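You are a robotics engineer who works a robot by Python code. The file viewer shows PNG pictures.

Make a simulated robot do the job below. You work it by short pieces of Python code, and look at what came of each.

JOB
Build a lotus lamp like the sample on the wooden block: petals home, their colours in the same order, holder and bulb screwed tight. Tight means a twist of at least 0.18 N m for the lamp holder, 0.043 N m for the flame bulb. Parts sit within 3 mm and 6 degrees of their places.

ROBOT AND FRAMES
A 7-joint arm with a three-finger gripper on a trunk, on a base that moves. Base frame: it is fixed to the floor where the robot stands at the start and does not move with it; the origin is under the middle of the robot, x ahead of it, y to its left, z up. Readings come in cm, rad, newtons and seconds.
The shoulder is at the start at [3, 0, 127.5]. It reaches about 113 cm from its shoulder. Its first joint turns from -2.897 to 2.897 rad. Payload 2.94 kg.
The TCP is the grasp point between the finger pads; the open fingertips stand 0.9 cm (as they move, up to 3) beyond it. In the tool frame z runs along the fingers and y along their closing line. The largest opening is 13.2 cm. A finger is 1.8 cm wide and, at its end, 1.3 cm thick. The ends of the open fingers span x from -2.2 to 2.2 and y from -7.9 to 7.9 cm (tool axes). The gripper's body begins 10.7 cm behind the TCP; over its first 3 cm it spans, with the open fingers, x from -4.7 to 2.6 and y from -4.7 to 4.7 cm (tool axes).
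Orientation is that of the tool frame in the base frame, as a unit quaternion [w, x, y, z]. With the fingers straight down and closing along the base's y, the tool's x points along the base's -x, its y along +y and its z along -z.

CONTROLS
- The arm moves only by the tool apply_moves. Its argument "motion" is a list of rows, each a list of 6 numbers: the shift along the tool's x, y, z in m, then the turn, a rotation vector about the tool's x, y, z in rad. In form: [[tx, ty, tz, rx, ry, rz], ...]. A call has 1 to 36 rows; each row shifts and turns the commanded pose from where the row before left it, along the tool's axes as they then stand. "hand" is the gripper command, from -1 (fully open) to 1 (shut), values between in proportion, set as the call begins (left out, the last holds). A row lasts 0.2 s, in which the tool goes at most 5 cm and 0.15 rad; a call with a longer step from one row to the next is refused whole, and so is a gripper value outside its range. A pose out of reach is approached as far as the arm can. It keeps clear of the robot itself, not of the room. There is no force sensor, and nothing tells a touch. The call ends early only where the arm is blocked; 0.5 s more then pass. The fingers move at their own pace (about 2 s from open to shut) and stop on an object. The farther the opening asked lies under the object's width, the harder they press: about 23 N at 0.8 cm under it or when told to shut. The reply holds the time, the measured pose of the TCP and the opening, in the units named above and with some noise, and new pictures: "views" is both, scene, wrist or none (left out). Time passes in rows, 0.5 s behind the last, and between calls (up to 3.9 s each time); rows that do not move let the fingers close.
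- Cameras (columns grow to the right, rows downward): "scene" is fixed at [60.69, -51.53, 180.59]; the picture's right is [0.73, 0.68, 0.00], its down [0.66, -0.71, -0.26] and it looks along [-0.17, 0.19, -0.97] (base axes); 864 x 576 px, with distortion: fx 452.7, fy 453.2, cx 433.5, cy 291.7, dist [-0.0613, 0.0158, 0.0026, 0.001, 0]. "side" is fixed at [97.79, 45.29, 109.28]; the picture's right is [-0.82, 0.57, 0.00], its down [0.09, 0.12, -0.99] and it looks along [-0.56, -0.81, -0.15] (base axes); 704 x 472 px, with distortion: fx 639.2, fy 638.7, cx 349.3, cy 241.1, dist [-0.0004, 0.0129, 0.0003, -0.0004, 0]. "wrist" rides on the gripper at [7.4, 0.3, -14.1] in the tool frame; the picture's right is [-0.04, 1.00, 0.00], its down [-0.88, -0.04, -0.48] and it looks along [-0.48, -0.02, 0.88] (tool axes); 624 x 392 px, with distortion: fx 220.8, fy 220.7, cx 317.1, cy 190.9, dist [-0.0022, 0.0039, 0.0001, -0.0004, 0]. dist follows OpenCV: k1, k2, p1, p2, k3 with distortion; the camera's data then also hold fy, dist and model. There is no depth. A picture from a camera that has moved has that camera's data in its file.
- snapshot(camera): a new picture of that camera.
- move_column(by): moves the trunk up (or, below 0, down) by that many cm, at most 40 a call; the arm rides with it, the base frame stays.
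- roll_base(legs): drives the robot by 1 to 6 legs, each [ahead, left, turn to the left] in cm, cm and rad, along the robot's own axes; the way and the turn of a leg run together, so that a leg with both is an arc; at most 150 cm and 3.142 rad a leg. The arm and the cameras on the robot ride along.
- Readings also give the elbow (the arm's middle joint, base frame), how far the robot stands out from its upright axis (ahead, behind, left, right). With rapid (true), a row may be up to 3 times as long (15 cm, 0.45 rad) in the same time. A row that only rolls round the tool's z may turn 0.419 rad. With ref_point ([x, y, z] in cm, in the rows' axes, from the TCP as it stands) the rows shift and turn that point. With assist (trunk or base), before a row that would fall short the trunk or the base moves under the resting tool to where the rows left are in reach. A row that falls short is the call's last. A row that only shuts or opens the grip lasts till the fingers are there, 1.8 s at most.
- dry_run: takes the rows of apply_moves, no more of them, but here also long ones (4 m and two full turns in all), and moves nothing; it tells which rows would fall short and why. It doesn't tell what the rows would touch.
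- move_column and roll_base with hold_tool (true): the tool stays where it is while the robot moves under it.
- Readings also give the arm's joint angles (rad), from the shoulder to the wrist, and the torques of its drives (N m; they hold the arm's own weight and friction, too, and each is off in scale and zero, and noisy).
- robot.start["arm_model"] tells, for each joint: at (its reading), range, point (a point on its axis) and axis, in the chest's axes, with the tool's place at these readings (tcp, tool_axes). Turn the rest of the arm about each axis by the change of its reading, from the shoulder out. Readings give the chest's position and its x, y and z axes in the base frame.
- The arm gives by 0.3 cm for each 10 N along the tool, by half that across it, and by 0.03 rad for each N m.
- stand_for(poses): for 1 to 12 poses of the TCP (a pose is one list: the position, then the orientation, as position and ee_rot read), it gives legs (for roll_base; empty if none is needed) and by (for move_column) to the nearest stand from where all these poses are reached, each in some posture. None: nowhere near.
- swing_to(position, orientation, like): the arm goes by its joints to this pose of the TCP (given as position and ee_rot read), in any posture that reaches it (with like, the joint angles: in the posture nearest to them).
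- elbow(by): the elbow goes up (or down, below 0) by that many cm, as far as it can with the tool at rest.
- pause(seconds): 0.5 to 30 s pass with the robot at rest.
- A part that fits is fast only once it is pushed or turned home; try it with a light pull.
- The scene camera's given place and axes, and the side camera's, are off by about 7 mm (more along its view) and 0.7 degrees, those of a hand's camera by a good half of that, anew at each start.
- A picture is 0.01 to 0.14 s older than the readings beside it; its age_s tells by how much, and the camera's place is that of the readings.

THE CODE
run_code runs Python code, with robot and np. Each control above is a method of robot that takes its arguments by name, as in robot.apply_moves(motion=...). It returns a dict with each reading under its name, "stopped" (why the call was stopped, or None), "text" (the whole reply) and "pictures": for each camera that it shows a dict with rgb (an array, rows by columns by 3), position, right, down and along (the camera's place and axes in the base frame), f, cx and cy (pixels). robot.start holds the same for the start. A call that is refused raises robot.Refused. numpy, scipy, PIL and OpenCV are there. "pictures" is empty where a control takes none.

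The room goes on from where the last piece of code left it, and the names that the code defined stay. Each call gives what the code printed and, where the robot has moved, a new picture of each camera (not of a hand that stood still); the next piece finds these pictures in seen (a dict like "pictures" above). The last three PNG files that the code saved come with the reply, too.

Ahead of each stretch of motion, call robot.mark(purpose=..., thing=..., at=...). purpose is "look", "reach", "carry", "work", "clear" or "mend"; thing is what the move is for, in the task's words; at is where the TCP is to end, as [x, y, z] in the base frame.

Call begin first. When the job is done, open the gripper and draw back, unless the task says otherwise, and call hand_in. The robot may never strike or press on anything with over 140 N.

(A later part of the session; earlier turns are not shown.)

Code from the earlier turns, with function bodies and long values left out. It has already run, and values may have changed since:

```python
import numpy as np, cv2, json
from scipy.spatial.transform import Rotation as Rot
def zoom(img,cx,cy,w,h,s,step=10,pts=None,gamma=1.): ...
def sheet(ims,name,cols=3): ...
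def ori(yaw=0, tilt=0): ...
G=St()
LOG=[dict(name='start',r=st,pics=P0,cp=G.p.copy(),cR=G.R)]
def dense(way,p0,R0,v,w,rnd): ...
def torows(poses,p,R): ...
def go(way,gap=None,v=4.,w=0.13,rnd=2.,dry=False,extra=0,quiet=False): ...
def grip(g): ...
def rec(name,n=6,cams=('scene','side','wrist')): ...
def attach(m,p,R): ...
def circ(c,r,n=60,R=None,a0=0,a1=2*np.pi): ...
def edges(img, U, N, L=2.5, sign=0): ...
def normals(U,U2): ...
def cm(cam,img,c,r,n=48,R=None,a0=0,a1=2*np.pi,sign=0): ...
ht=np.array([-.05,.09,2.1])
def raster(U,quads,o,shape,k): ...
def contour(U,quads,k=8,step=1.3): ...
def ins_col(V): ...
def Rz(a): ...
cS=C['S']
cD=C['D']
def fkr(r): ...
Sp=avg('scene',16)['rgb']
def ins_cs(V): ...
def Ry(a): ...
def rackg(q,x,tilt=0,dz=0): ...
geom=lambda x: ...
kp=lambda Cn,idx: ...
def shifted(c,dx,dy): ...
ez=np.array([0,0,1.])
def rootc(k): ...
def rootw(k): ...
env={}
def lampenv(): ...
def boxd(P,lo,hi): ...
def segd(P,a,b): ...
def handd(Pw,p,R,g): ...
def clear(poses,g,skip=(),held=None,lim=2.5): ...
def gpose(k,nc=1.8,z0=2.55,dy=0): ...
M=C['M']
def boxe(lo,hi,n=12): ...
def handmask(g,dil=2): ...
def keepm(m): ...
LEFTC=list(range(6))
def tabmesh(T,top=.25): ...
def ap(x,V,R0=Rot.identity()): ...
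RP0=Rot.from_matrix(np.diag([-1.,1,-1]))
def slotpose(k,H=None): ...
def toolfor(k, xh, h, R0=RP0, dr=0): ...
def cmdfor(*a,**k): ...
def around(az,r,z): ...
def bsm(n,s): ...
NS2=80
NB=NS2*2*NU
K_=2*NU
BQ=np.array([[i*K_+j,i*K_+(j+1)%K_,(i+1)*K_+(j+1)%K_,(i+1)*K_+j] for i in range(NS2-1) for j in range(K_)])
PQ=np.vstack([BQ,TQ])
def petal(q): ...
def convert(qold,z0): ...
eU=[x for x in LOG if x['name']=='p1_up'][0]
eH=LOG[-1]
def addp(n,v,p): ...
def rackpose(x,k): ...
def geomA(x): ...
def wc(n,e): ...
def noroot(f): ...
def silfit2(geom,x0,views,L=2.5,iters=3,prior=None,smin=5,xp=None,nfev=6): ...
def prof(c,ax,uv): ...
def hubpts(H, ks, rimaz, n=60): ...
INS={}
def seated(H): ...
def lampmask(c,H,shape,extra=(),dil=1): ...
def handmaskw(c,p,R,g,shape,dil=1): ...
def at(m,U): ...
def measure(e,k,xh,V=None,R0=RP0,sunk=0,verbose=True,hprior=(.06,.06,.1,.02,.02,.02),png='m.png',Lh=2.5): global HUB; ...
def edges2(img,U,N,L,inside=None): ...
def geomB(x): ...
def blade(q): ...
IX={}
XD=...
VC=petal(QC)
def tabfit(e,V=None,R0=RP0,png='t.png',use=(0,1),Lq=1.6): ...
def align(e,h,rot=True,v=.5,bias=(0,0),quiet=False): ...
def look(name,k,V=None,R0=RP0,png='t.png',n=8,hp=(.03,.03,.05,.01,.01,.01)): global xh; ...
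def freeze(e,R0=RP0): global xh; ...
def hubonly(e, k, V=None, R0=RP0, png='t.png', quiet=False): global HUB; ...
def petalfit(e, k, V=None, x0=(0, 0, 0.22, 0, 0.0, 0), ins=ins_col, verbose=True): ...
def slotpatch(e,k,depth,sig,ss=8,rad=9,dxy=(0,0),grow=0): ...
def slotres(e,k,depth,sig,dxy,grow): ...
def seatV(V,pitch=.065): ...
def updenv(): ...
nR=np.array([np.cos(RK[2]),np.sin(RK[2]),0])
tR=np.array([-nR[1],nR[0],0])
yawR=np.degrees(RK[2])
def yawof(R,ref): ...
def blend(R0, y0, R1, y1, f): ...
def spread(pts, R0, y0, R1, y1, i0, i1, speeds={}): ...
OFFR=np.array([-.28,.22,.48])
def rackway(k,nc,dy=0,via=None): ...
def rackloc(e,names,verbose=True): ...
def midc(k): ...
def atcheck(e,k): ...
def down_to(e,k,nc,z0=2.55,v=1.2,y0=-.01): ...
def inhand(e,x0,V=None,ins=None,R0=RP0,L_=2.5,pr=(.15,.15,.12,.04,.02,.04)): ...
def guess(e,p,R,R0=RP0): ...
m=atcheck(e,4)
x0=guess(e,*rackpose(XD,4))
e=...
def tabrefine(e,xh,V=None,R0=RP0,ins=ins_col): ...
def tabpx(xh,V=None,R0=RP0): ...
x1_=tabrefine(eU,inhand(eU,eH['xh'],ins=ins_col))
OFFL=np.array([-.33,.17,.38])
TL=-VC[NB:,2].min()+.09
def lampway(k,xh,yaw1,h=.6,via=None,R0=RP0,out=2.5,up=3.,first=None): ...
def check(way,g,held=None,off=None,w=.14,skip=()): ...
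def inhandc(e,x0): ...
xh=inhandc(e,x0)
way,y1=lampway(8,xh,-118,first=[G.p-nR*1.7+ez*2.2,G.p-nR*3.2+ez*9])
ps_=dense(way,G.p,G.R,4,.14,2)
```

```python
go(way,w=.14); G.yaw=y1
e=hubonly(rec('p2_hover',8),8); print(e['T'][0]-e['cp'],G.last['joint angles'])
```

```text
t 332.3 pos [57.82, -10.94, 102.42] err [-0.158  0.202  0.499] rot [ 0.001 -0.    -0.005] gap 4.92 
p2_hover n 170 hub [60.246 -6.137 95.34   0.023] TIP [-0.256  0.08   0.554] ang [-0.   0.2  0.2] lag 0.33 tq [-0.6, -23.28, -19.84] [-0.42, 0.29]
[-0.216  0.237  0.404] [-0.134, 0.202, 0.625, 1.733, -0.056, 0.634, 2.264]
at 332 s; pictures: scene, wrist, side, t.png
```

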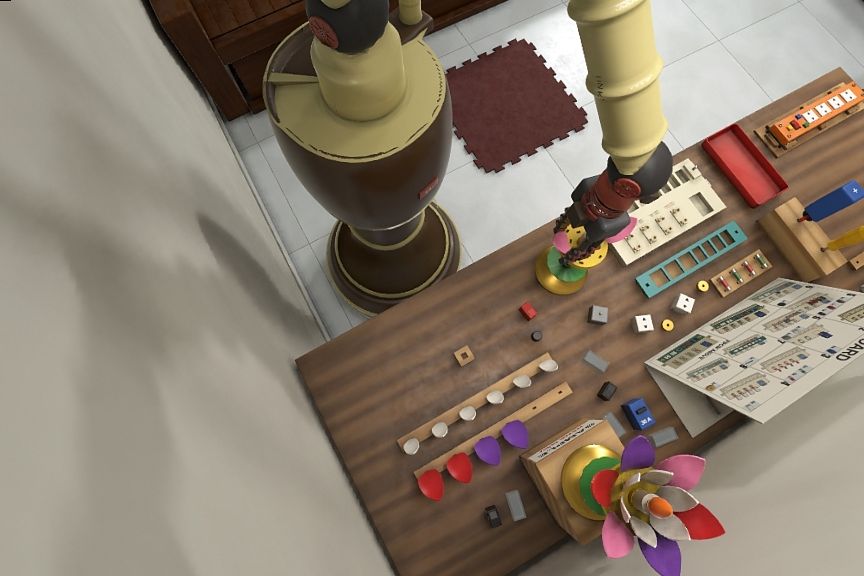

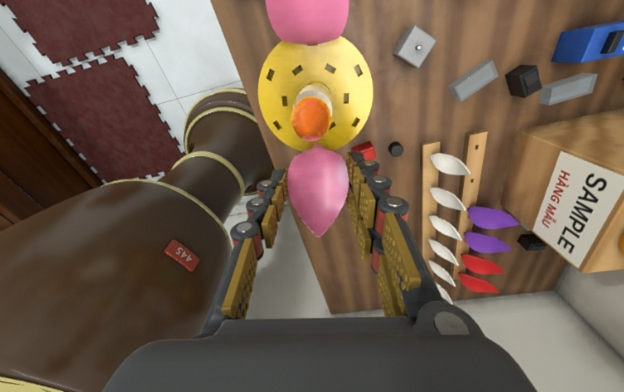

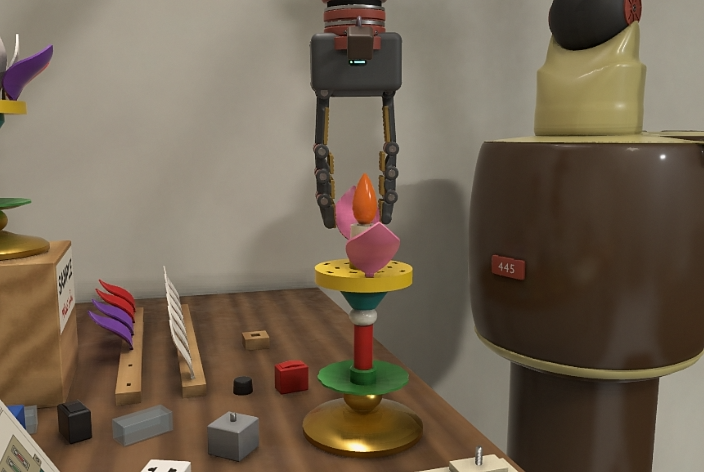

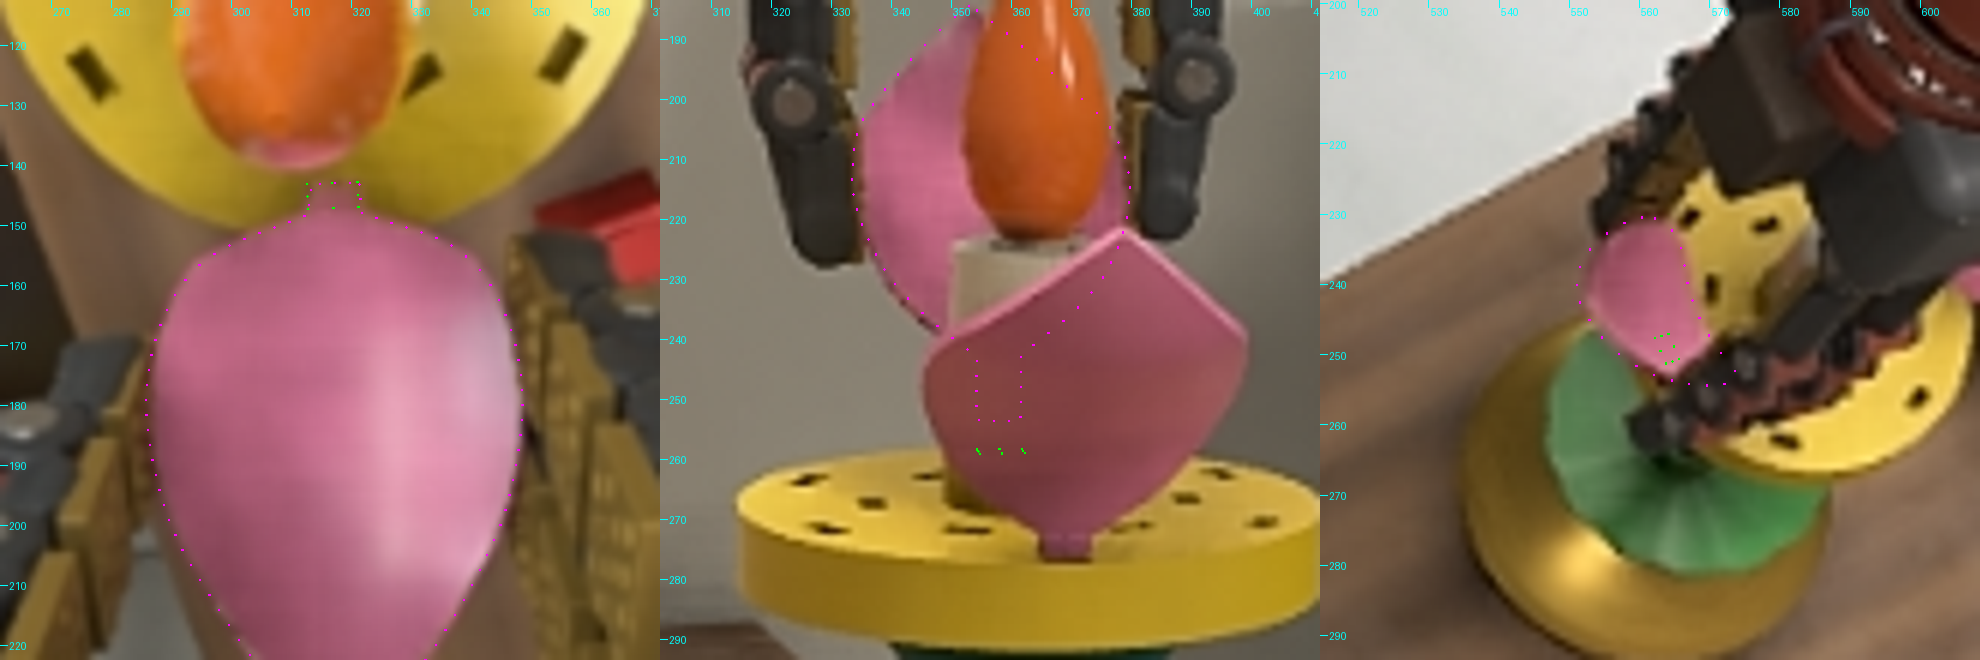

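```python
HUBF=np.array([60.334,-6.046,95.266,0.021])
def lineup(e,k,nm,V=None,R0=RP0,tol=.06,n=3):
    for i in range(n):
        if np.abs(e['tip2'][:2]).max()<tol and e['tip2'][2]<.4: break
        align(e,.16 if i==0 else .13,rot=np.abs(e['ang']).max()>.015,quiet=True)
        e=hubonly(rec('%s_near%d'%(nm,i),6),k,V,R0,png=None)
    return e
def insert(e,k,nm,V=None,R0=RP0,press=.4,lean=.12):
    ps,Rs=slotpose(k); er=Rs.apply([1,0,0]); lag0=e['lag']
    robot.mark(purpose='work',thing=nm_thing,at=list((G.p-ez*1.2).round(1)))
    d=-Rs.apply([*(e['tip2'][:2]*.7),0]); go([(G.p+d-ez*(e['tip2'][2]+.42),None,.35)],rnd=1.,quiet=True)
    e=hubonly(rec(nm+'_in',5),k,V,R0,png=None)
    if e['tip2'][2]>-.25 or e['lag']-lag0>.17: print('BLOCKED?'); return e,False
    d=-Rs.apply([*(e['tip2'][:2]*.5),0]); p=G.p+d-ez*(e['tip2'][2]+1.08)
    go([(p,None,.4),(p-ez*press-er*lean,None,.25)],rnd=1.,quiet=True)
    e=hubonly(rec(nm+'_home',6),k,V,R0,png='t.png'); e['lag0']=lag0; e['pfree']=p; return e,True
nm_thing='pink petal'
e=lineup(e,8,'p2')
if np.abs(e['tip2'][:2]).max()<.09: e,ok=insert(e,8,'p2')
```

```text
p2_near0 n 172 hub [60.237 -6.097 95.359  0.022] TIP [0.089 0.055 0.113] ang [0.  0.1 0.2] lag 0.28 tq [-0.08, -23.47, -19.93] [-0.41, 0.29]
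p2_near1 n 172 hub [60.211 -6.026 95.449  0.023] TIP [0.074 0.027 0.196] ang [0.  0.1 0.2] lag 0.35 tq [-0.64, -23.41, -19.05] [-0.43, 0.19]
p2_near2 n 171 hub [60.241 -6.094 95.412  0.023] TIP [ 0.041 -0.022  0.187] ang [-0.   0.1  0.2] lag 0.41 tq [-0.63, -23.31, -19.69] [-0.36, 0.32]
p2_in n 168 hub [60.221 -6.056 95.297  0.022] TIP [-0.046  0.009 -0.419] ang [0.  0.1 0.2] lag 0.41 tq [0.14, -24.0, -19.75] [-0.22, 0.19]
p2_home n 166 hub [60.258 -6.069 95.377  0.022] TIP [-0.08  -0.025 -0.979] ang [0.1 0.  0.2] lag 0.91 tq [-1.45, -17.13, -15.1] [0.4, -0.73]
at 337 s; pictures: scene, wrist, side, t.png
```

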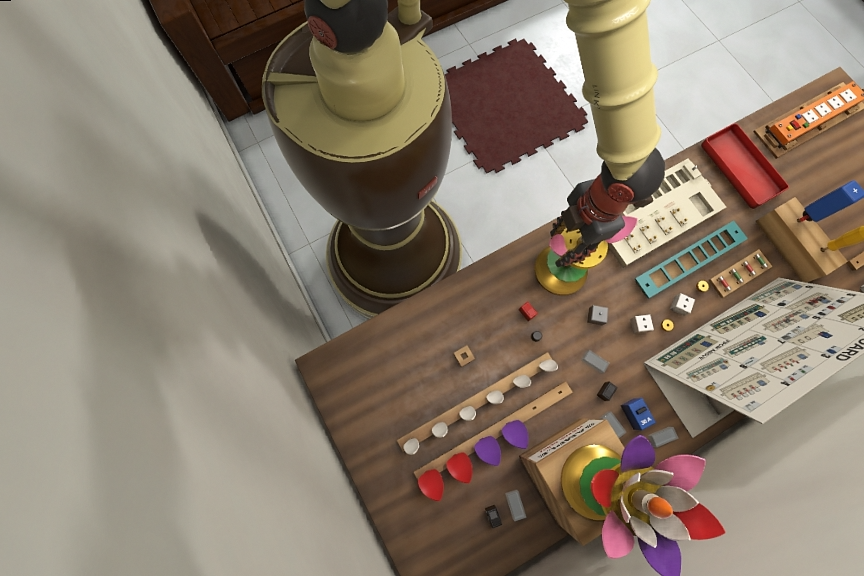

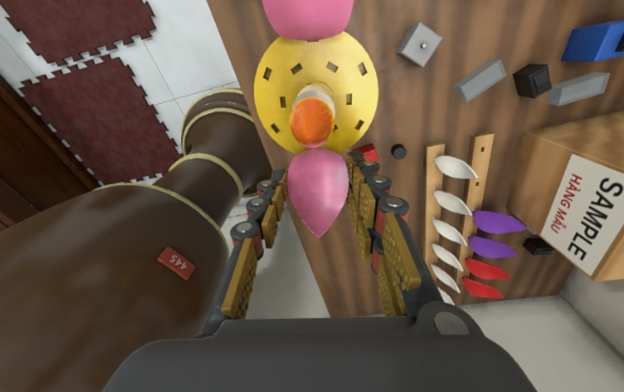

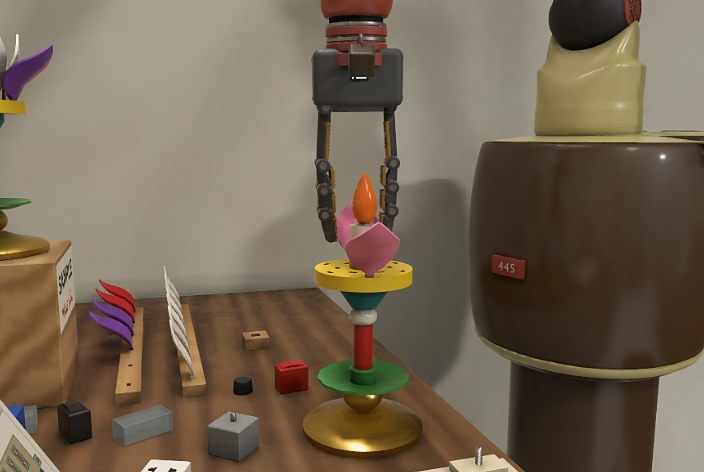

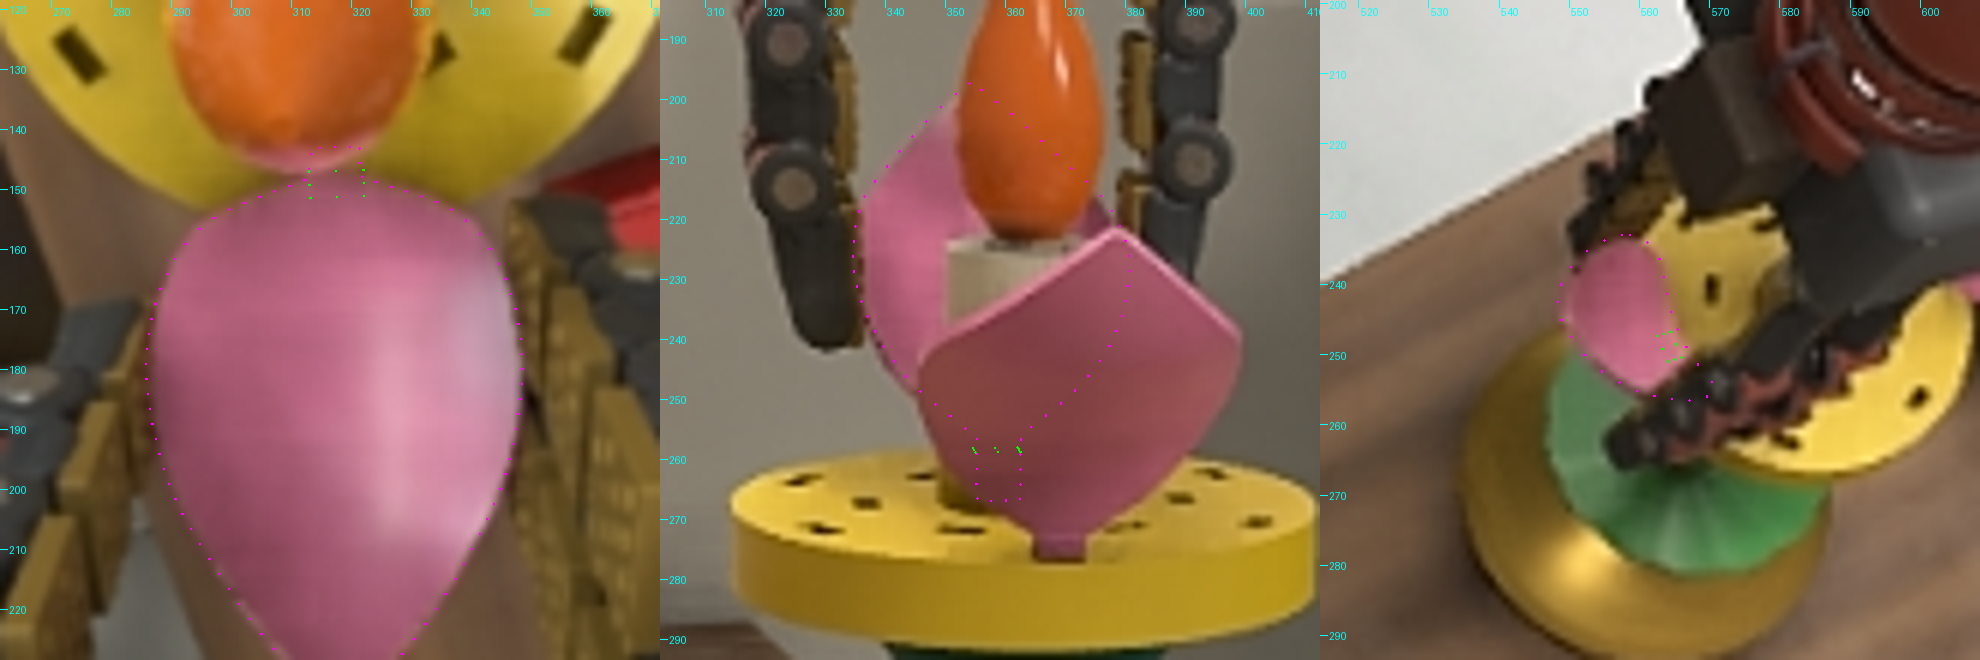

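```python
def standfit(e,k,V=None,ins=ins_col,x0=(0.03,0,.29,0,.04,0),png='t.png',fixed=True):
    # a released petal against the hub: hand camera (hub from the same picture) and the fixed cameras
    V=VC if V is None else V; p,R=e['T']; g=e['r']['finger_gap']; H=e['hub']; ps,Rs=slotpose(k,H); c=attach(M,p,R); Wi=e['pics']['wrist']['rgb']
    ps2,Rs2=slotpose(k,HUBF); gf=lambda x:[(ps+Rs.apply(ap(x,V)),PQ),(ps2+Rs2.apply(ap(x,V)),PQ)]
    others=lambda H_,c_,ps_:[t for kk,t in zip(INS,seated(H_)) if kk!=k]
    m=handmask(g,1)|lampmask(c,H,Wi.shape,others(H,c,ps),1); kf=lambda m:(lambda Cn,idx:(idx<NB)&(at(m,Cn)==0)); vs=[(c,Wi,0,ins,kf(m))]
    if fixed:
        for c_,n in((cD,'side'),(cS,'scene')):
            img=e['pics'][n]['rgb']; dist=np.linalg.norm(ps2-c_.C); fr=others(HUBF,c_,ps2)
            m=handmaskw(c_,p,R,g,img.shape,1)
            for t in fr:
                if np.linalg.norm(t[0][NB:].mean(0)-c_.C)<dist+1.5 or ins is not None and np.abs(c_.proj(t[0][NB:].mean(0))-c_.proj(ps2)).max()<200: m|=cv2.dilate(raster(c_.proj(t[0]),PQ,np.zeros(2),img.shape[:2],1),np.ones((3,3),np.uint8))
            if (ps2-HUBF[:3])[:2]@(c_.C-HUBF[:3])[:2]<0: m|=lampmask(c_,HUBF,img.shape)
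            vs.append((c_,img,1,ins,kf(m)))
    x=silfit2(gf,np.array(x0,float),vs,L=3,iters=4,prior=np.array([.02,.04,.3,.03,.05,.03]))
    print('  stands: root',x[:3].round(2),'ang',np.degrees(x[3:]).round(1),[(len(r),float(np.median(abs(r)).round(2)) if len(r) else 0) for r in silfit2.res])
    if png:
        gm=gf(x); ims=[]
        for c_,n,wd,gi in[(c,'wrist',120,0),(cD,'side',110,1),(cS,'scene',94,1)]:
            u=c_.proj(gm[gi][0][:NB].mean(0)); ims.append(zoom(e['pics'][n]['rgb'],u[0],u[1],wd,wd,660/wd,pts=[contour(c_.proj(gm[gi][0][:NB]),BQ,step=2.5)[0]]))
        sheet(ims,png)
    return x
def release(e,k,nm,g=5.45,V=None,R0=RP0,ins=ins_col):
    ps,Rs=slotpose(k); p=e['pfree'].copy(); p[2]=G.p[2]+max(e['lag']-e['lag0']-.08,0); p+=-Rs.apply([0,e['tip2'][1]*.5,0])
    go([(p,None,.5)],rnd=.5,quiet=True)
    robot.mark(purpose='clear',thing=nm_thing,at=list((G.p+ez*5).round(1)))
    grip(g); e=hubonly(rec(nm+'_rel',8),k,V,R0,png=None); return e,standfit(e,k,V,ins)
e,x=release(e,8,'p2')
standfit([x for x in LOG if x['name']=='p1_off'][0],2,png=None)
```

```text
t 338.7 pos [57.54, -10.97, 100.69] err [-0.276  0.181  0.457] rot [ 0.004 -0.001 -0.004] gap 5.46 
p2_rel n 167 hub [60.262 -6.051 95.327  0.022] TIP [-0.003 -0.028 -1.062] ang [-0.1  0.1  0.2] lag 0.40 tq [-1.07, -23.36, -19.56] [-0.43, 0.33]
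  stands: root [ 0.01 -0.02  0.28] ang [0.2 3.3 0.4] [(142, 0.21), (26, 0.1), (27, 0.23)]
  stands: root [0.02 0.09 0.28] ang [0.6 3.6 0.3] [(130, 0.34), (92, 0.22), (50, 0.24)]
at 339 s; pictures: scene, wrist, side, t.png
```

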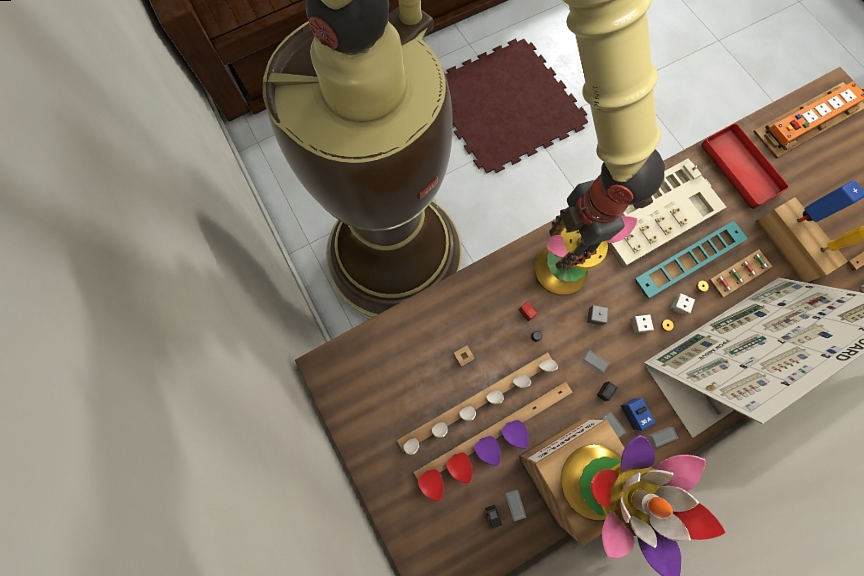

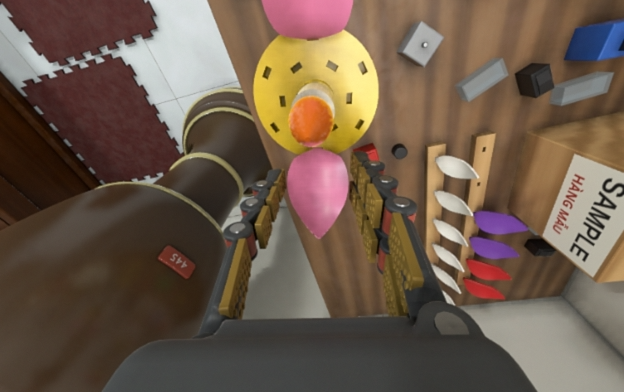

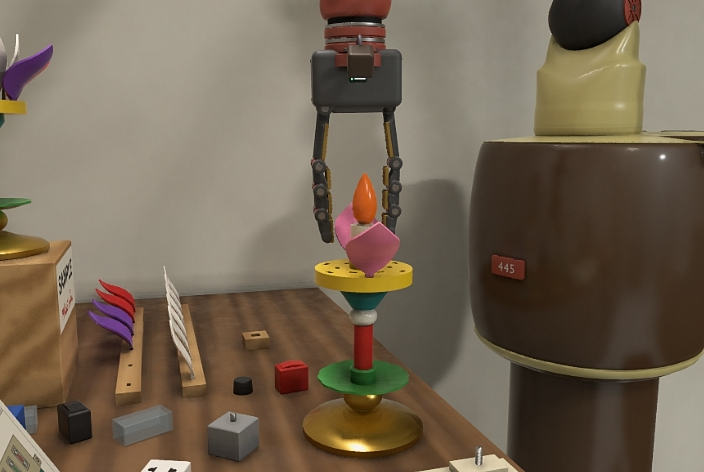

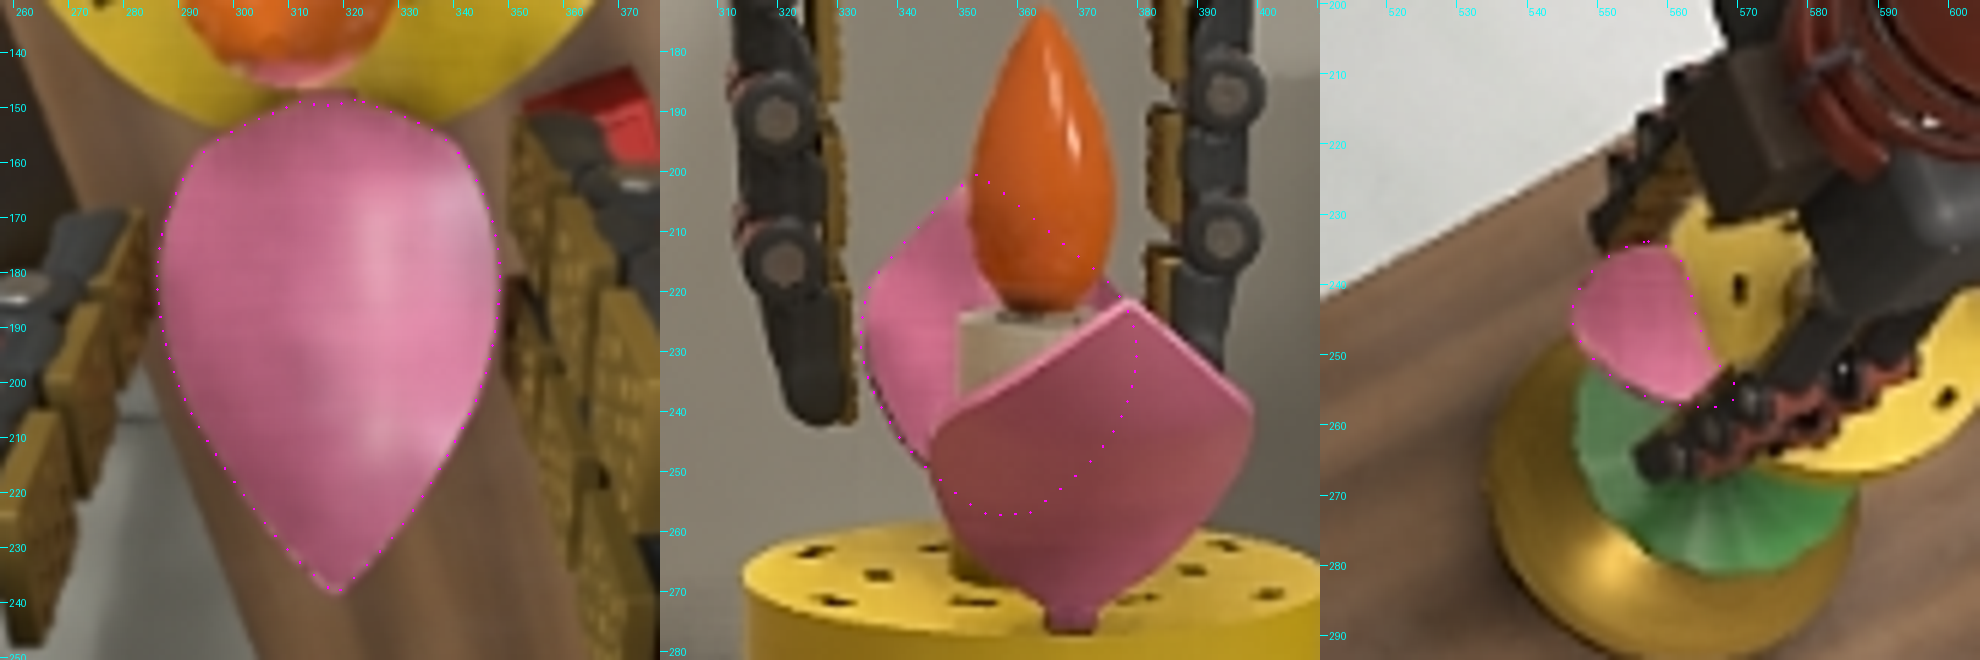

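```python
INS[8]=seatV(VC); updenv()
s_=XD[IX['sc']].copy()
gs=lambda x:[((VC[:NB]+[4.18,0,0])@Rz(x[3]+k*np.pi/3).as_matrix().T+x[:3],BQ) for k in range(6)]
xs=silfit2(gs,s_,[(cS,Sp,k,ins_cs,noroot(None)) for k in range(6)],L=2,iters=3,prior=np.array([.3,.3,.5,.02])); print(xs)
def arcs(c,r,box):
    a=np.linspace(0,2*np.pi,720,endpoint=False); P=c+r*np.c_[np.cos(a),np.sin(a),0*a]; U=cS.proj(P); k=np.zeros(720,bool)
    for b in box: k|=(U[:,0]>b[0])&(U[:,0]<b[1])&(U[:,1]>b[2])&(U[:,1]<b[3])
    N=normals(U,cS.proj(c+r*np.c_[np.cos(a+1e-3),np.sin(a+1e-3),0*a])); N*=np.sign(((U-cS.proj(c))*N).sum(1))[:,None]; return U[k],N[k]
for nm,dz,r_,box in[('hub bottom A',-1.46,4.99,[(612,619,455,470)]),('hub bottom B',-1.46,4.99,[(598,606,505,514)]),('boss foot',0,1.49,[(624,636,488,506)]),('holder top',4.43,1.4,[(638,655,490,506)])]:
    out=[]
    for h in(0,.28):
        U,N=arcs(xs[:3]+ez*(dz-h),r_,box); d,s=edges(Sp,U,N,2.,0); out.append((len(d),np.median(d).round(2),np.median(s).round()))
    print(nm,out,'zero at h=%.2f'%(.28*out[0][1]/(out[0][1]-out[1][1])))
ims=[]
for h in(0,.28):
    c=xs[:3]-ez*h; ims.append(zoom(Sp,628,490,66,66,15,gamma=.7,pts=[(cS.proj(circ(c,4.99,120)),(0,255,255)),(cS.proj(circ(c-ez*1.46,4.99,120)),(255,0,255)),(cS.proj(circ(c,1.49,50)),(0,0,255)),(cS.proj(circ(c+ez*4.43,1.4,50)),(255,0,0))]))
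sheet(ims,'u.png')
# same measures on my own lamp, as a check of the method
e0=[x for x in LOG if x['name']=='rolled'][0]; S0=e0['pics']['scene']['rgb']; az=np.arctan2(*(cS.C-HUBF[:3])[1::-1])
for nm,dz,r_,a0,a1 in[('hub bottom',-1.46,4.99,az-.7,az+.7),('boss foot',0,1.49,az-1,az+1),('holder top',4.43,1.4,az-1,az+1)]:
    m=cm(cS,S0,np.array([60.337,-6.025,95.268+dz]),r_,30,a0=a0,a1=a1); d,s=edges(S0,m[1],m[2],1.5,0); print(nm,np.median(d).round(2),np.median(s).round())
```

```text
[ 90.613 -40.071 112.025   0.39 ]
hub bottom A [(29, np.float64(0.62), np.float64(59.0)), (29, np.float64(0.12), np.float64(59.0))] zero at h=0.35
hub bottom B [(30, np.float64(0.62), np.float64(54.0)), (30, np.float64(0.12), np.float64(54.0))] zero at h=0.35
boss foot [(232, np.float64(0.75), np.float64(43.0)), (228, np.float64(0.12), np.float64(48.0))] zero at h=0.33
holder top [(236, np.float64(0.75), np.float64(126.0)), (251, np.float64(-0.12), np.float64(127.0))] zero at h=0.24
hub bottom -0.12 38.0
boss foot 0.12 79.0
holder top 0.19 5.0
at 339 s; pictures: u.png
```

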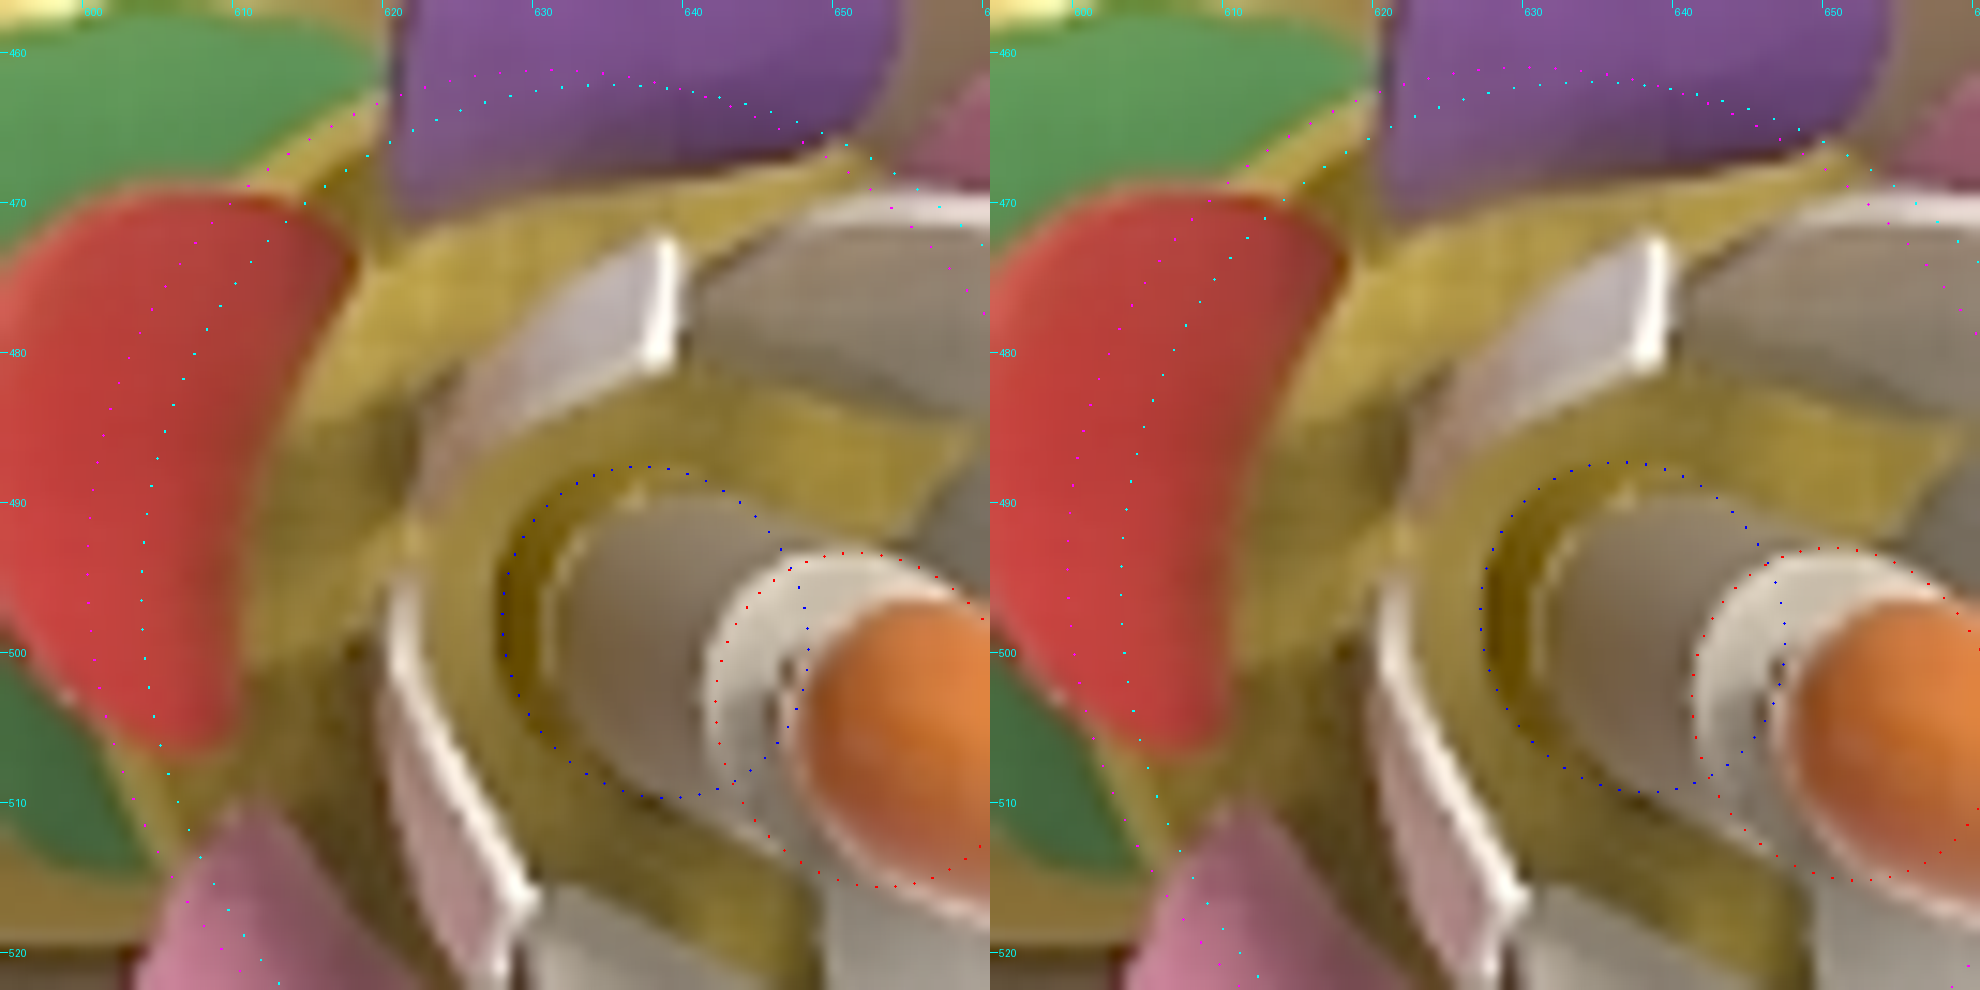

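```python
HUB=HUBF.copy()
def xh_for(k,nc,dy,z0=2.55):
    p,R=gpose(k,nc,z0,dy); pp,Rp=rackpose(XD,k); return np.r_[R.inv().apply(pp-p),(RP0.inv()*R.inv()*Rp).as_rotvec()]
sv={k:(slotpose(k)[0]+slotpose(k)[1].apply(seatV(VC))) for k in(2,6)}
E_=VC[:NB].reshape(NS2,K_,3)
for nc,dy,z0 in[(1.8,0,2.55),(2.1,0,2.55),(2.3,0,2.55),(2.1,-4,2.55),(2.5,0,2.55),(2.9,7,2.7),(3.1,7,2.7),(3.3,7,2.7),(2.9,10,2.7),(3.1,10,2.7),(3.1,10,3.0),(3.3,10,3.0),(2.9,13,2.9),(3.5,0,2.8)]:
    x=xh_for(1,nc,dy,z0); p,R=toolfor(4,x,.29); o2=handd(sv[2],p,R,5.45); o6=handd(sv[6],p,R,5.45)
    Vt=ap(x,VC[:NB],RP0); Vt=Vt[Vt[:,2]<3]
    cs_=[]
    for x0_,x1_,s in[(-.9,.9,-1),(.4,2.2,1),(-2.2,-.4,1)]:
        m=(Vt[:,0]>x0_)&(Vt[:,0]<x1_)&(Vt[:,1]*s>0); y=Vt[m,1]*s; P=Vt[m][y>y.max()-.06]; cs_.append('%.2f x%.1f..%.1f z%.1f'%(y.max(),P[:,0].min(),P[:,0].max(),P[:,2].mean()))
    print(nc,dy,z0,'single %.2f pair %.2f'%(o2['single'].min(),o6['pair'].min()),cs_)
```

```text
1.8 0 2.55 single -0.20 pair -0.55 ['2.56 x-0.3..0.8 z2.2', '2.51 x0.4..0.8 z2.4', '2.45 x-0.7..-0.4 z1.8']
2.1 0 2.55 single -0.00 pair -0.62 ['2.56 x-0.0..0.9 z2.2', '2.52 x0.4..1.1 z2.3', '2.37 x-0.6..-0.4 z1.6']
2.3 0 2.55 single 0.18 pair -0.62 ['2.56 x0.2..0.9 z2.1', '2.52 x0.4..1.3 z2.3', '2.33 x-0.6..-0.4 z1.5']
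2.1 -4 2.55 single 0.23 pair -0.57 ['2.52 x-0.2..0.9 z2.0', '2.56 x0.4..1.0 z2.4', '2.39 x-0.6..-0.4 z1.7']
2.5 0 2.55 single 0.36 pair -0.61 ['2.56 x0.4..0.9 z2.0', '2.52 x0.5..1.5 z2.2', '2.24 x-0.6..-0.4 z1.4']
2.9 7 2.7 single 0.34 pair -0.16 ['2.68 x0.6..0.9 z2.2', '2.36 x0.5..1.9 z2.1', '2.02 x-0.6..-0.5 z1.4']
3.1 7 2.7 single 0.52 pair -0.01 ['2.67 x0.7..0.9 z2.1', '2.34 x0.7..2.1 z2.1', '1.90 x-0.6..-0.5 z1.3']
3.3 7 2.7 single 0.70 pair 0.16 ['2.63 x0.7..0.9 z2.0', '2.31 x0.9..2.2 z2.1', '1.78 x-0.6..-0.5 z1.2']
2.9 10 2.7 single 0.19 pair -0.02 ['2.75 x0.6..0.9 z2.3', '2.29 x0.5..1.8 z2.0', '2.00 x-0.6..-0.5 z1.3']
3.1 10 2.7 single 0.37 pair 0.15 ['2.73 x0.7..0.9 z2.2', '2.26 x0.6..2.0 z2.0', '1.88 x-0.6..-0.5 z1.2']
3.1 10 3.0 single 0.37 pair 0.15 ['2.73 x0.7..0.9 z2.5', '2.26 x0.6..2.0 z2.3', '1.88 x-0.6..-0.5 z1.5']
3.3 10 3.0 single 0.55 pair 0.34 ['2.72 x0.7..0.9 z2.4', '2.22 x0.8..2.2 z2.3', '1.76 x-0.6..-0.5 z1.5']
2.9 13 2.9 single 0.06 pair 0.15 ['2.82 x0.6..0.9 z2.6', '2.23 x0.4..1.7 z2.1', '1.99 x-0.6..-0.5 z1.5']
3.5 0 2.8 single 1.29 pair -0.01 ['2.41 x0.7..0.9 z1.8', '2.52 x1.4..2.2 z2.4', '1.71 x-0.5..-0.5 z1.3']
at 339 s; pictures: none, as the robot has not moved
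```

```python
def gpose(k,nc=1.8,z0=2.55,dy=0):
    pp,Rp=rackpose(XD,k); R=ori(yawR-dy); mid=midc(k); p=mid+nR*(nc-(mid-rootc(k))@nR); p[2]=79.1+z0+3
    Vt=R.inv().apply(pp+Rp.apply(VC[:NB])-p); Vt=Vt[Vt[:,2]<3]
    a=-Vt[np.abs(Vt[:,0])<.9,1].min(); b=Vt[(np.abs(Vt[:,0])>.4)&(np.abs(Vt[:,0])<2.2),1].max()
    gpose.w=a+b; return p+R.apply([0,(b-a)/2,0]),R
for nc,dy,z0 in[(2.2,-4,2.55),(2.3,-3,2.55),(3.1,7,2.7),(3.2,7,2.7),(3.3,7,2.7),(3.0,10,2.7),(3.1,10,2.7),(3.2,10,2.7),(3.0,13,2.8),(3.1,13,2.8),(3.2,13,2.8),(3.4,4,2.8)]:
    x=xh_for(1,nc,dy,z0); p,R=toolfor(4,x,.29); o2=handd(sv[2],p,R,5.45); o6=handd(sv[6],p,R,5.45); pr_,Rr_=gpose(1,nc,z0,dy); o0=handd(env['c0'],pr_,Rr_,5.45)
    Vt=ap(x,VC[:NB],RP0); Vt=Vt[Vt[:,2]<3]; cs_=[]
    for x0_,x1_,s in[(-.9,.9,-1),(.4,2.2,1)]:
        m=(Vt[:,0]>x0_)&(Vt[:,0]<x1_)&(Vt[:,1]*s>0); y=Vt[m,1]*s; P=Vt[m][y>y.max()-.06]; cs_.append('%.2f x%.1f..%.1f z%.1f'%(y.max(),P[:,0].min(),P[:,0].max(),P[:,2].mean()))
    print(nc,dy,z0,'single %.2f pair %.2f rack %.2f'%(o2['single'].min(),o6['pair'].min(),o0['single'].min()),cs_)
```

```text
2.2 -4 2.55 single 0.33 pair -0.61 rack 0.21 ['2.54 x-0.1..0.9 z2.0', '2.54 x0.4..1.1 z2.4']
2.3 -3 2.55 single 0.36 pair -0.62 rack 0.22 ['2.54 x0.0..0.9 z2.0', '2.54 x0.4..1.3 z2.3']
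3.1 7 2.7 single 0.44 pair 0.02 rack 0.21 ['2.50 x0.7..0.9 z2.1', '2.50 x0.8..2.1 z2.1']
3.2 7 2.7 single 0.53 pair 0.12 rack 0.23 ['2.48 x0.7..0.9 z2.0', '2.48 x0.8..2.2 z2.1']
3.3 7 2.7 single 0.63 pair 0.20 rack 0.24 ['2.47 x0.7..0.9 z2.0', '2.47 x0.9..2.2 z2.1']
3.0 10 2.7 single 0.15 pair 0.12 rack 0.15 ['2.51 x0.6..0.9 z2.2', '2.51 x0.5..1.9 z2.0']
3.1 10 2.7 single 0.23 pair 0.21 rack 0.16 ['2.50 x0.7..0.9 z2.2', '2.50 x0.6..2.0 z2.0']
3.2 10 2.7 single 0.33 pair 0.30 rack 0.17 ['2.48 x0.7..0.9 z2.1', '2.48 x0.7..2.1 z2.0']
3.0 13 2.8 single -0.03 pair 0.30 rack 0.07 ['2.52 x0.7..0.9 z2.4', '2.52 x0.4..1.8 z2.0']
3.1 13 2.8 single 0.04 pair 0.39 rack 0.08 ['2.51 x0.7..0.9 z2.4', '2.51 x0.4..1.9 z2.0']
3.2 13 2.8 single 0.12 pair 0.49 rack 0.09 ['2.49 x0.7..0.9 z2.3', '2.49 x0.5..2.0 z2.0']
3.4 4 2.8 single 0.93 pair 0.11 rack 0.31 ['2.46 x0.7..0.9 z2.0', '2.46 x1.2..2.2 z2.3']
at 339 s; pictures: none, as the robot has not moved
```

```python
def down_to(e,k,nc,dy=0,z0=2.55,v=1.2,y0=.02):
    pt,Rt=e['T']; R=e['cR']; tgt,_=gpose(k,nc,z0,dy)
    d=tgt-(pt+Rt.apply([ht[0],y0,2.0])-R.apply([0,0,2.0])); print('move',d.round(2)); p=G.p+d
    return go([(np.r_[p[:2],G.p[2]+d[2]*.3],None,.8),(p,None,v)],rnd=1.)
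def atcheck(e,k,nc=1.8,dy=0,z0=2.55,png='u.png'):
    pt,Rt=e['T']; m=Rt.inv().apply(gpose(k,nc,z0,dy)[0]-ez*2-pt)-[ht[0],0,2]; print('grasp point in tool',m.round(2)); Wi=e['pics']['wrist']['rgb']
    if png: zoom(Wi,310,180,150,110,5,pts=[contour(e['cam'].proj(V),Q,step=3)[0] for V,Q in e['gs']]).save(png)
    return m
OFFR=np.array([-.32,.36,.5])
def rackway(k,nc,dy=0,z0=2.55,ks=None,via=None,rise=6.,out=.8):
    p,R=gpose(k,nc,z0,dy); ph=p+ez*2.6-OFFR; R=Rot.from_rotvec([-.003,-.005,-.002])*R; er=slotpose(ks)[1].apply([1,0,0])
    pts=[G.p.copy(),G.p+ez*3+er*.15,G.p+ez*rise+er*out]+(via or [])+[ph-nR*5.5+tR*2+ez*8,ph-nR*1.8+ez*1.6,ph]; n=len(pts)
    return spread(pts,G.R,G.yaw,R,yawR-dy,2,n-3,{1:1.8,2:3.,n-1:1.6,n-2:3.5})
def check(way,g,held=None,off=None,w=.14,skip=(),dry=True):
    ps_=dense(way,G.p,G.R,4,w,2); clear([(p+(OFFL if off is None else off),R) for p,R in ps_],g,held=held,skip=skip)
    if dry: print(len(ps_),robot.dry_run(motion=torows(ps_,G.p,G.R)[:36])['text'])
way=rackway(3,2.2,-4,ks=8,via=[around(-85,16,106)]); check(way,5.45,off=np.array([-.3,.25,.42]))
```

```text
clear: s8/pair 0.07@0, s8/single 0.33@0, c3/single 0.92@21, c2/single 1.00@21, c3/pair 1.03@21
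22 every row is in reach
at 339 s; pictures: scene, wrist, side
```

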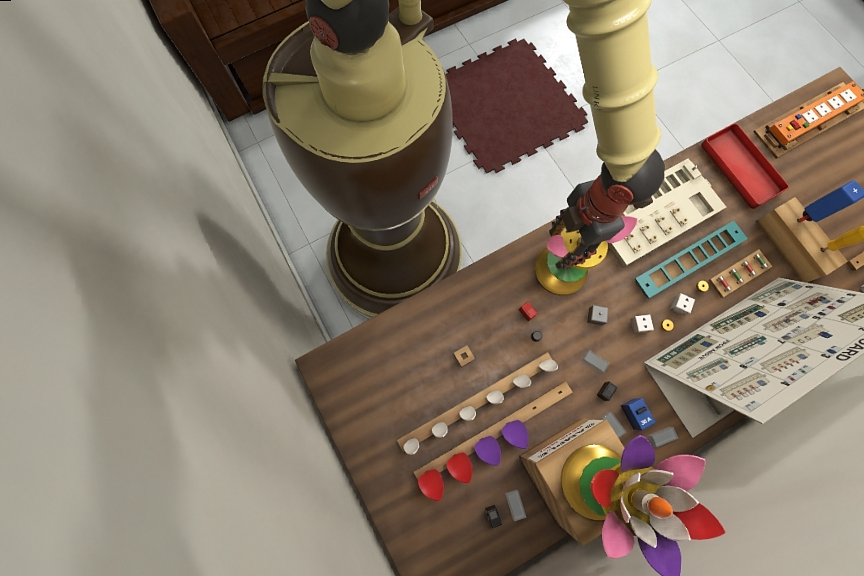

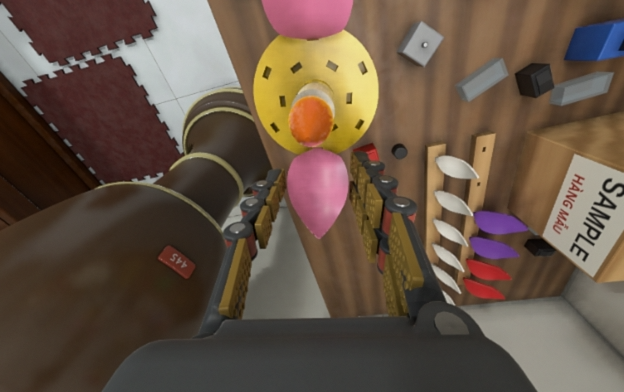

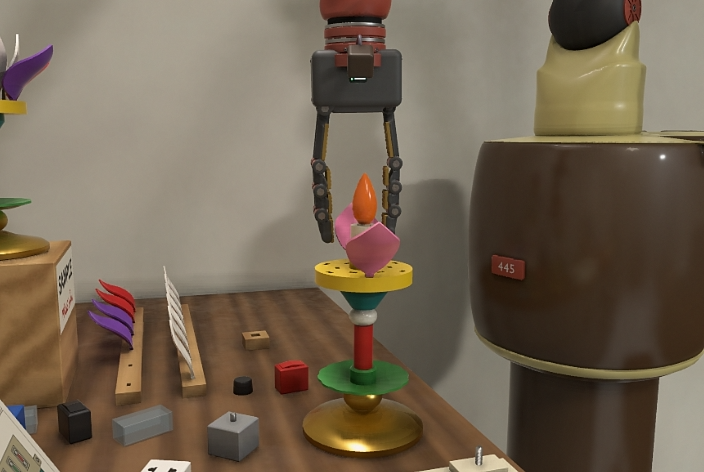

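```python
def pick(k,nc,dy,z0,nm,slot):
    global xh
    names=['c%d'%k,'c%d'%(k-1)]
    e=rec(nm+'_pre',6); rackloc(e,names); m=atcheck(e,k,nc,dy,z0,png=None)
    if np.abs(m[:2]).max()>.7 or len(silfit2.res[0])<60: print('CHECK'); atcheck(e,k,nc,dy,z0); return e,False
    down_to(e,k,nc,dy,z0)
    e=rec(nm+'_at',6); rackloc(e,names); m=atcheck(e,k,nc,dy,z0); x0=guess(e,*rackpose(XD,k))
    if abs(m[1])>.14 or abs(m[0])>.25 or abs(m[2])>.3: print('OFF'); return e,False
    return finish_pick(k,nm,slot,x0)
def finish_pick(k,nm,slot,x0):
    global xh
    grip(4.1); robot.mark(purpose='carry',thing=nm_thing,at=list(toolfor(slot,x0,.29)[0].round(1)))
    go([(G.p+ez*1.7,None,.8)],rnd=1.)
    e=rec(nm+'_up',8); xh=inhandc(e,x0); print('guess',x0.round(3),'xh',xh.round(3)); LEFTC.remove(k); env.pop('c%d'%k); return e,True
nm_thing='purple petal'
robot.mark(purpose='reach',thing=nm_thing,at=list(gpose(3,2.2)[0].round(1)))
go(way,w=.14); G.yaw=yawR+4
e,ok=pick(3,2.2,-4,2.55,'p3',4)
if ok:
    way,y1=lampway(4,xh,121,via=[around(-20,13,108),around(60,9,110.5)],first=[G.p-nR*1.7+ez*2.2,G.p-nR*3.2+ez*9],up=6.5,out=1.5); check(way,4.92,ap(xh,VC,RP0),off=np.array([-.3,.25,.42]))
```

```text
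t 344.2 pos [76.18, -42.53, 87.21] err [-0.332  0.295  0.46 ] rot [ 0.     0.005 -0.   ] gap 5.46 
rackloc [(133, 0.27), (96, 0.22)] true-cmd [-0.269  0.426  0.417] [-0.001  0.005  0.001] dprior [-0.003  0.103  0.    -0.002  0.    -0.001]
grasp point in tool [ 0.09 -0.06  2.52]
move [-0.09 -0.07 -2.52]
t 345.4 pos [76.26, -42.62, 84.58] err [-0.157  0.277  0.347] rot [ 0.     0.005 -0.   ] gap 5.46 
rackloc [(109, 0.23), (99, 0.14)] true-cmd [-0.289  0.331  0.359] [-0.     0.004  0.001] dprior [-0.126 -0.004  0.069 -0.001  0.    -0.002]
grasp point in tool [ 0.02  0.12 -0.06]
t 346.1 pos [76.31, -42.61, 84.58] err [-0.107  0.287  0.347] rot [ 0.     0.005 -0.   ] gap 4.93 
t 347.4 pos [76.27, -42.58, 86.37] err [-0.147  0.317  0.437] rot [-0.002  0.008 -0.   ] gap 4.93 
in hand [2.277 0.188 4.999] [ 0.5  4.6 -5. ] 137 0.17
tab refine 33 [ 0.021 -0.017]
tab refine 32 [ 0.003 -0.002]
guess [ 2.167  0.217  5.062 -0.016  0.08  -0.099] xh [ 2.322  0.198  4.899  0.02   0.097 -0.087]
clear: s2/single 0.64@25, lamp/held 0.73@25, c2/single 0.83@0, s2/held 1.17@25, w3/held 1.80@3, block/held 2.06@0, c2/held 2.45@0
26 every row is in reach
at 347 s; pictures: scene, wrist, side, u.png, v.png
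```

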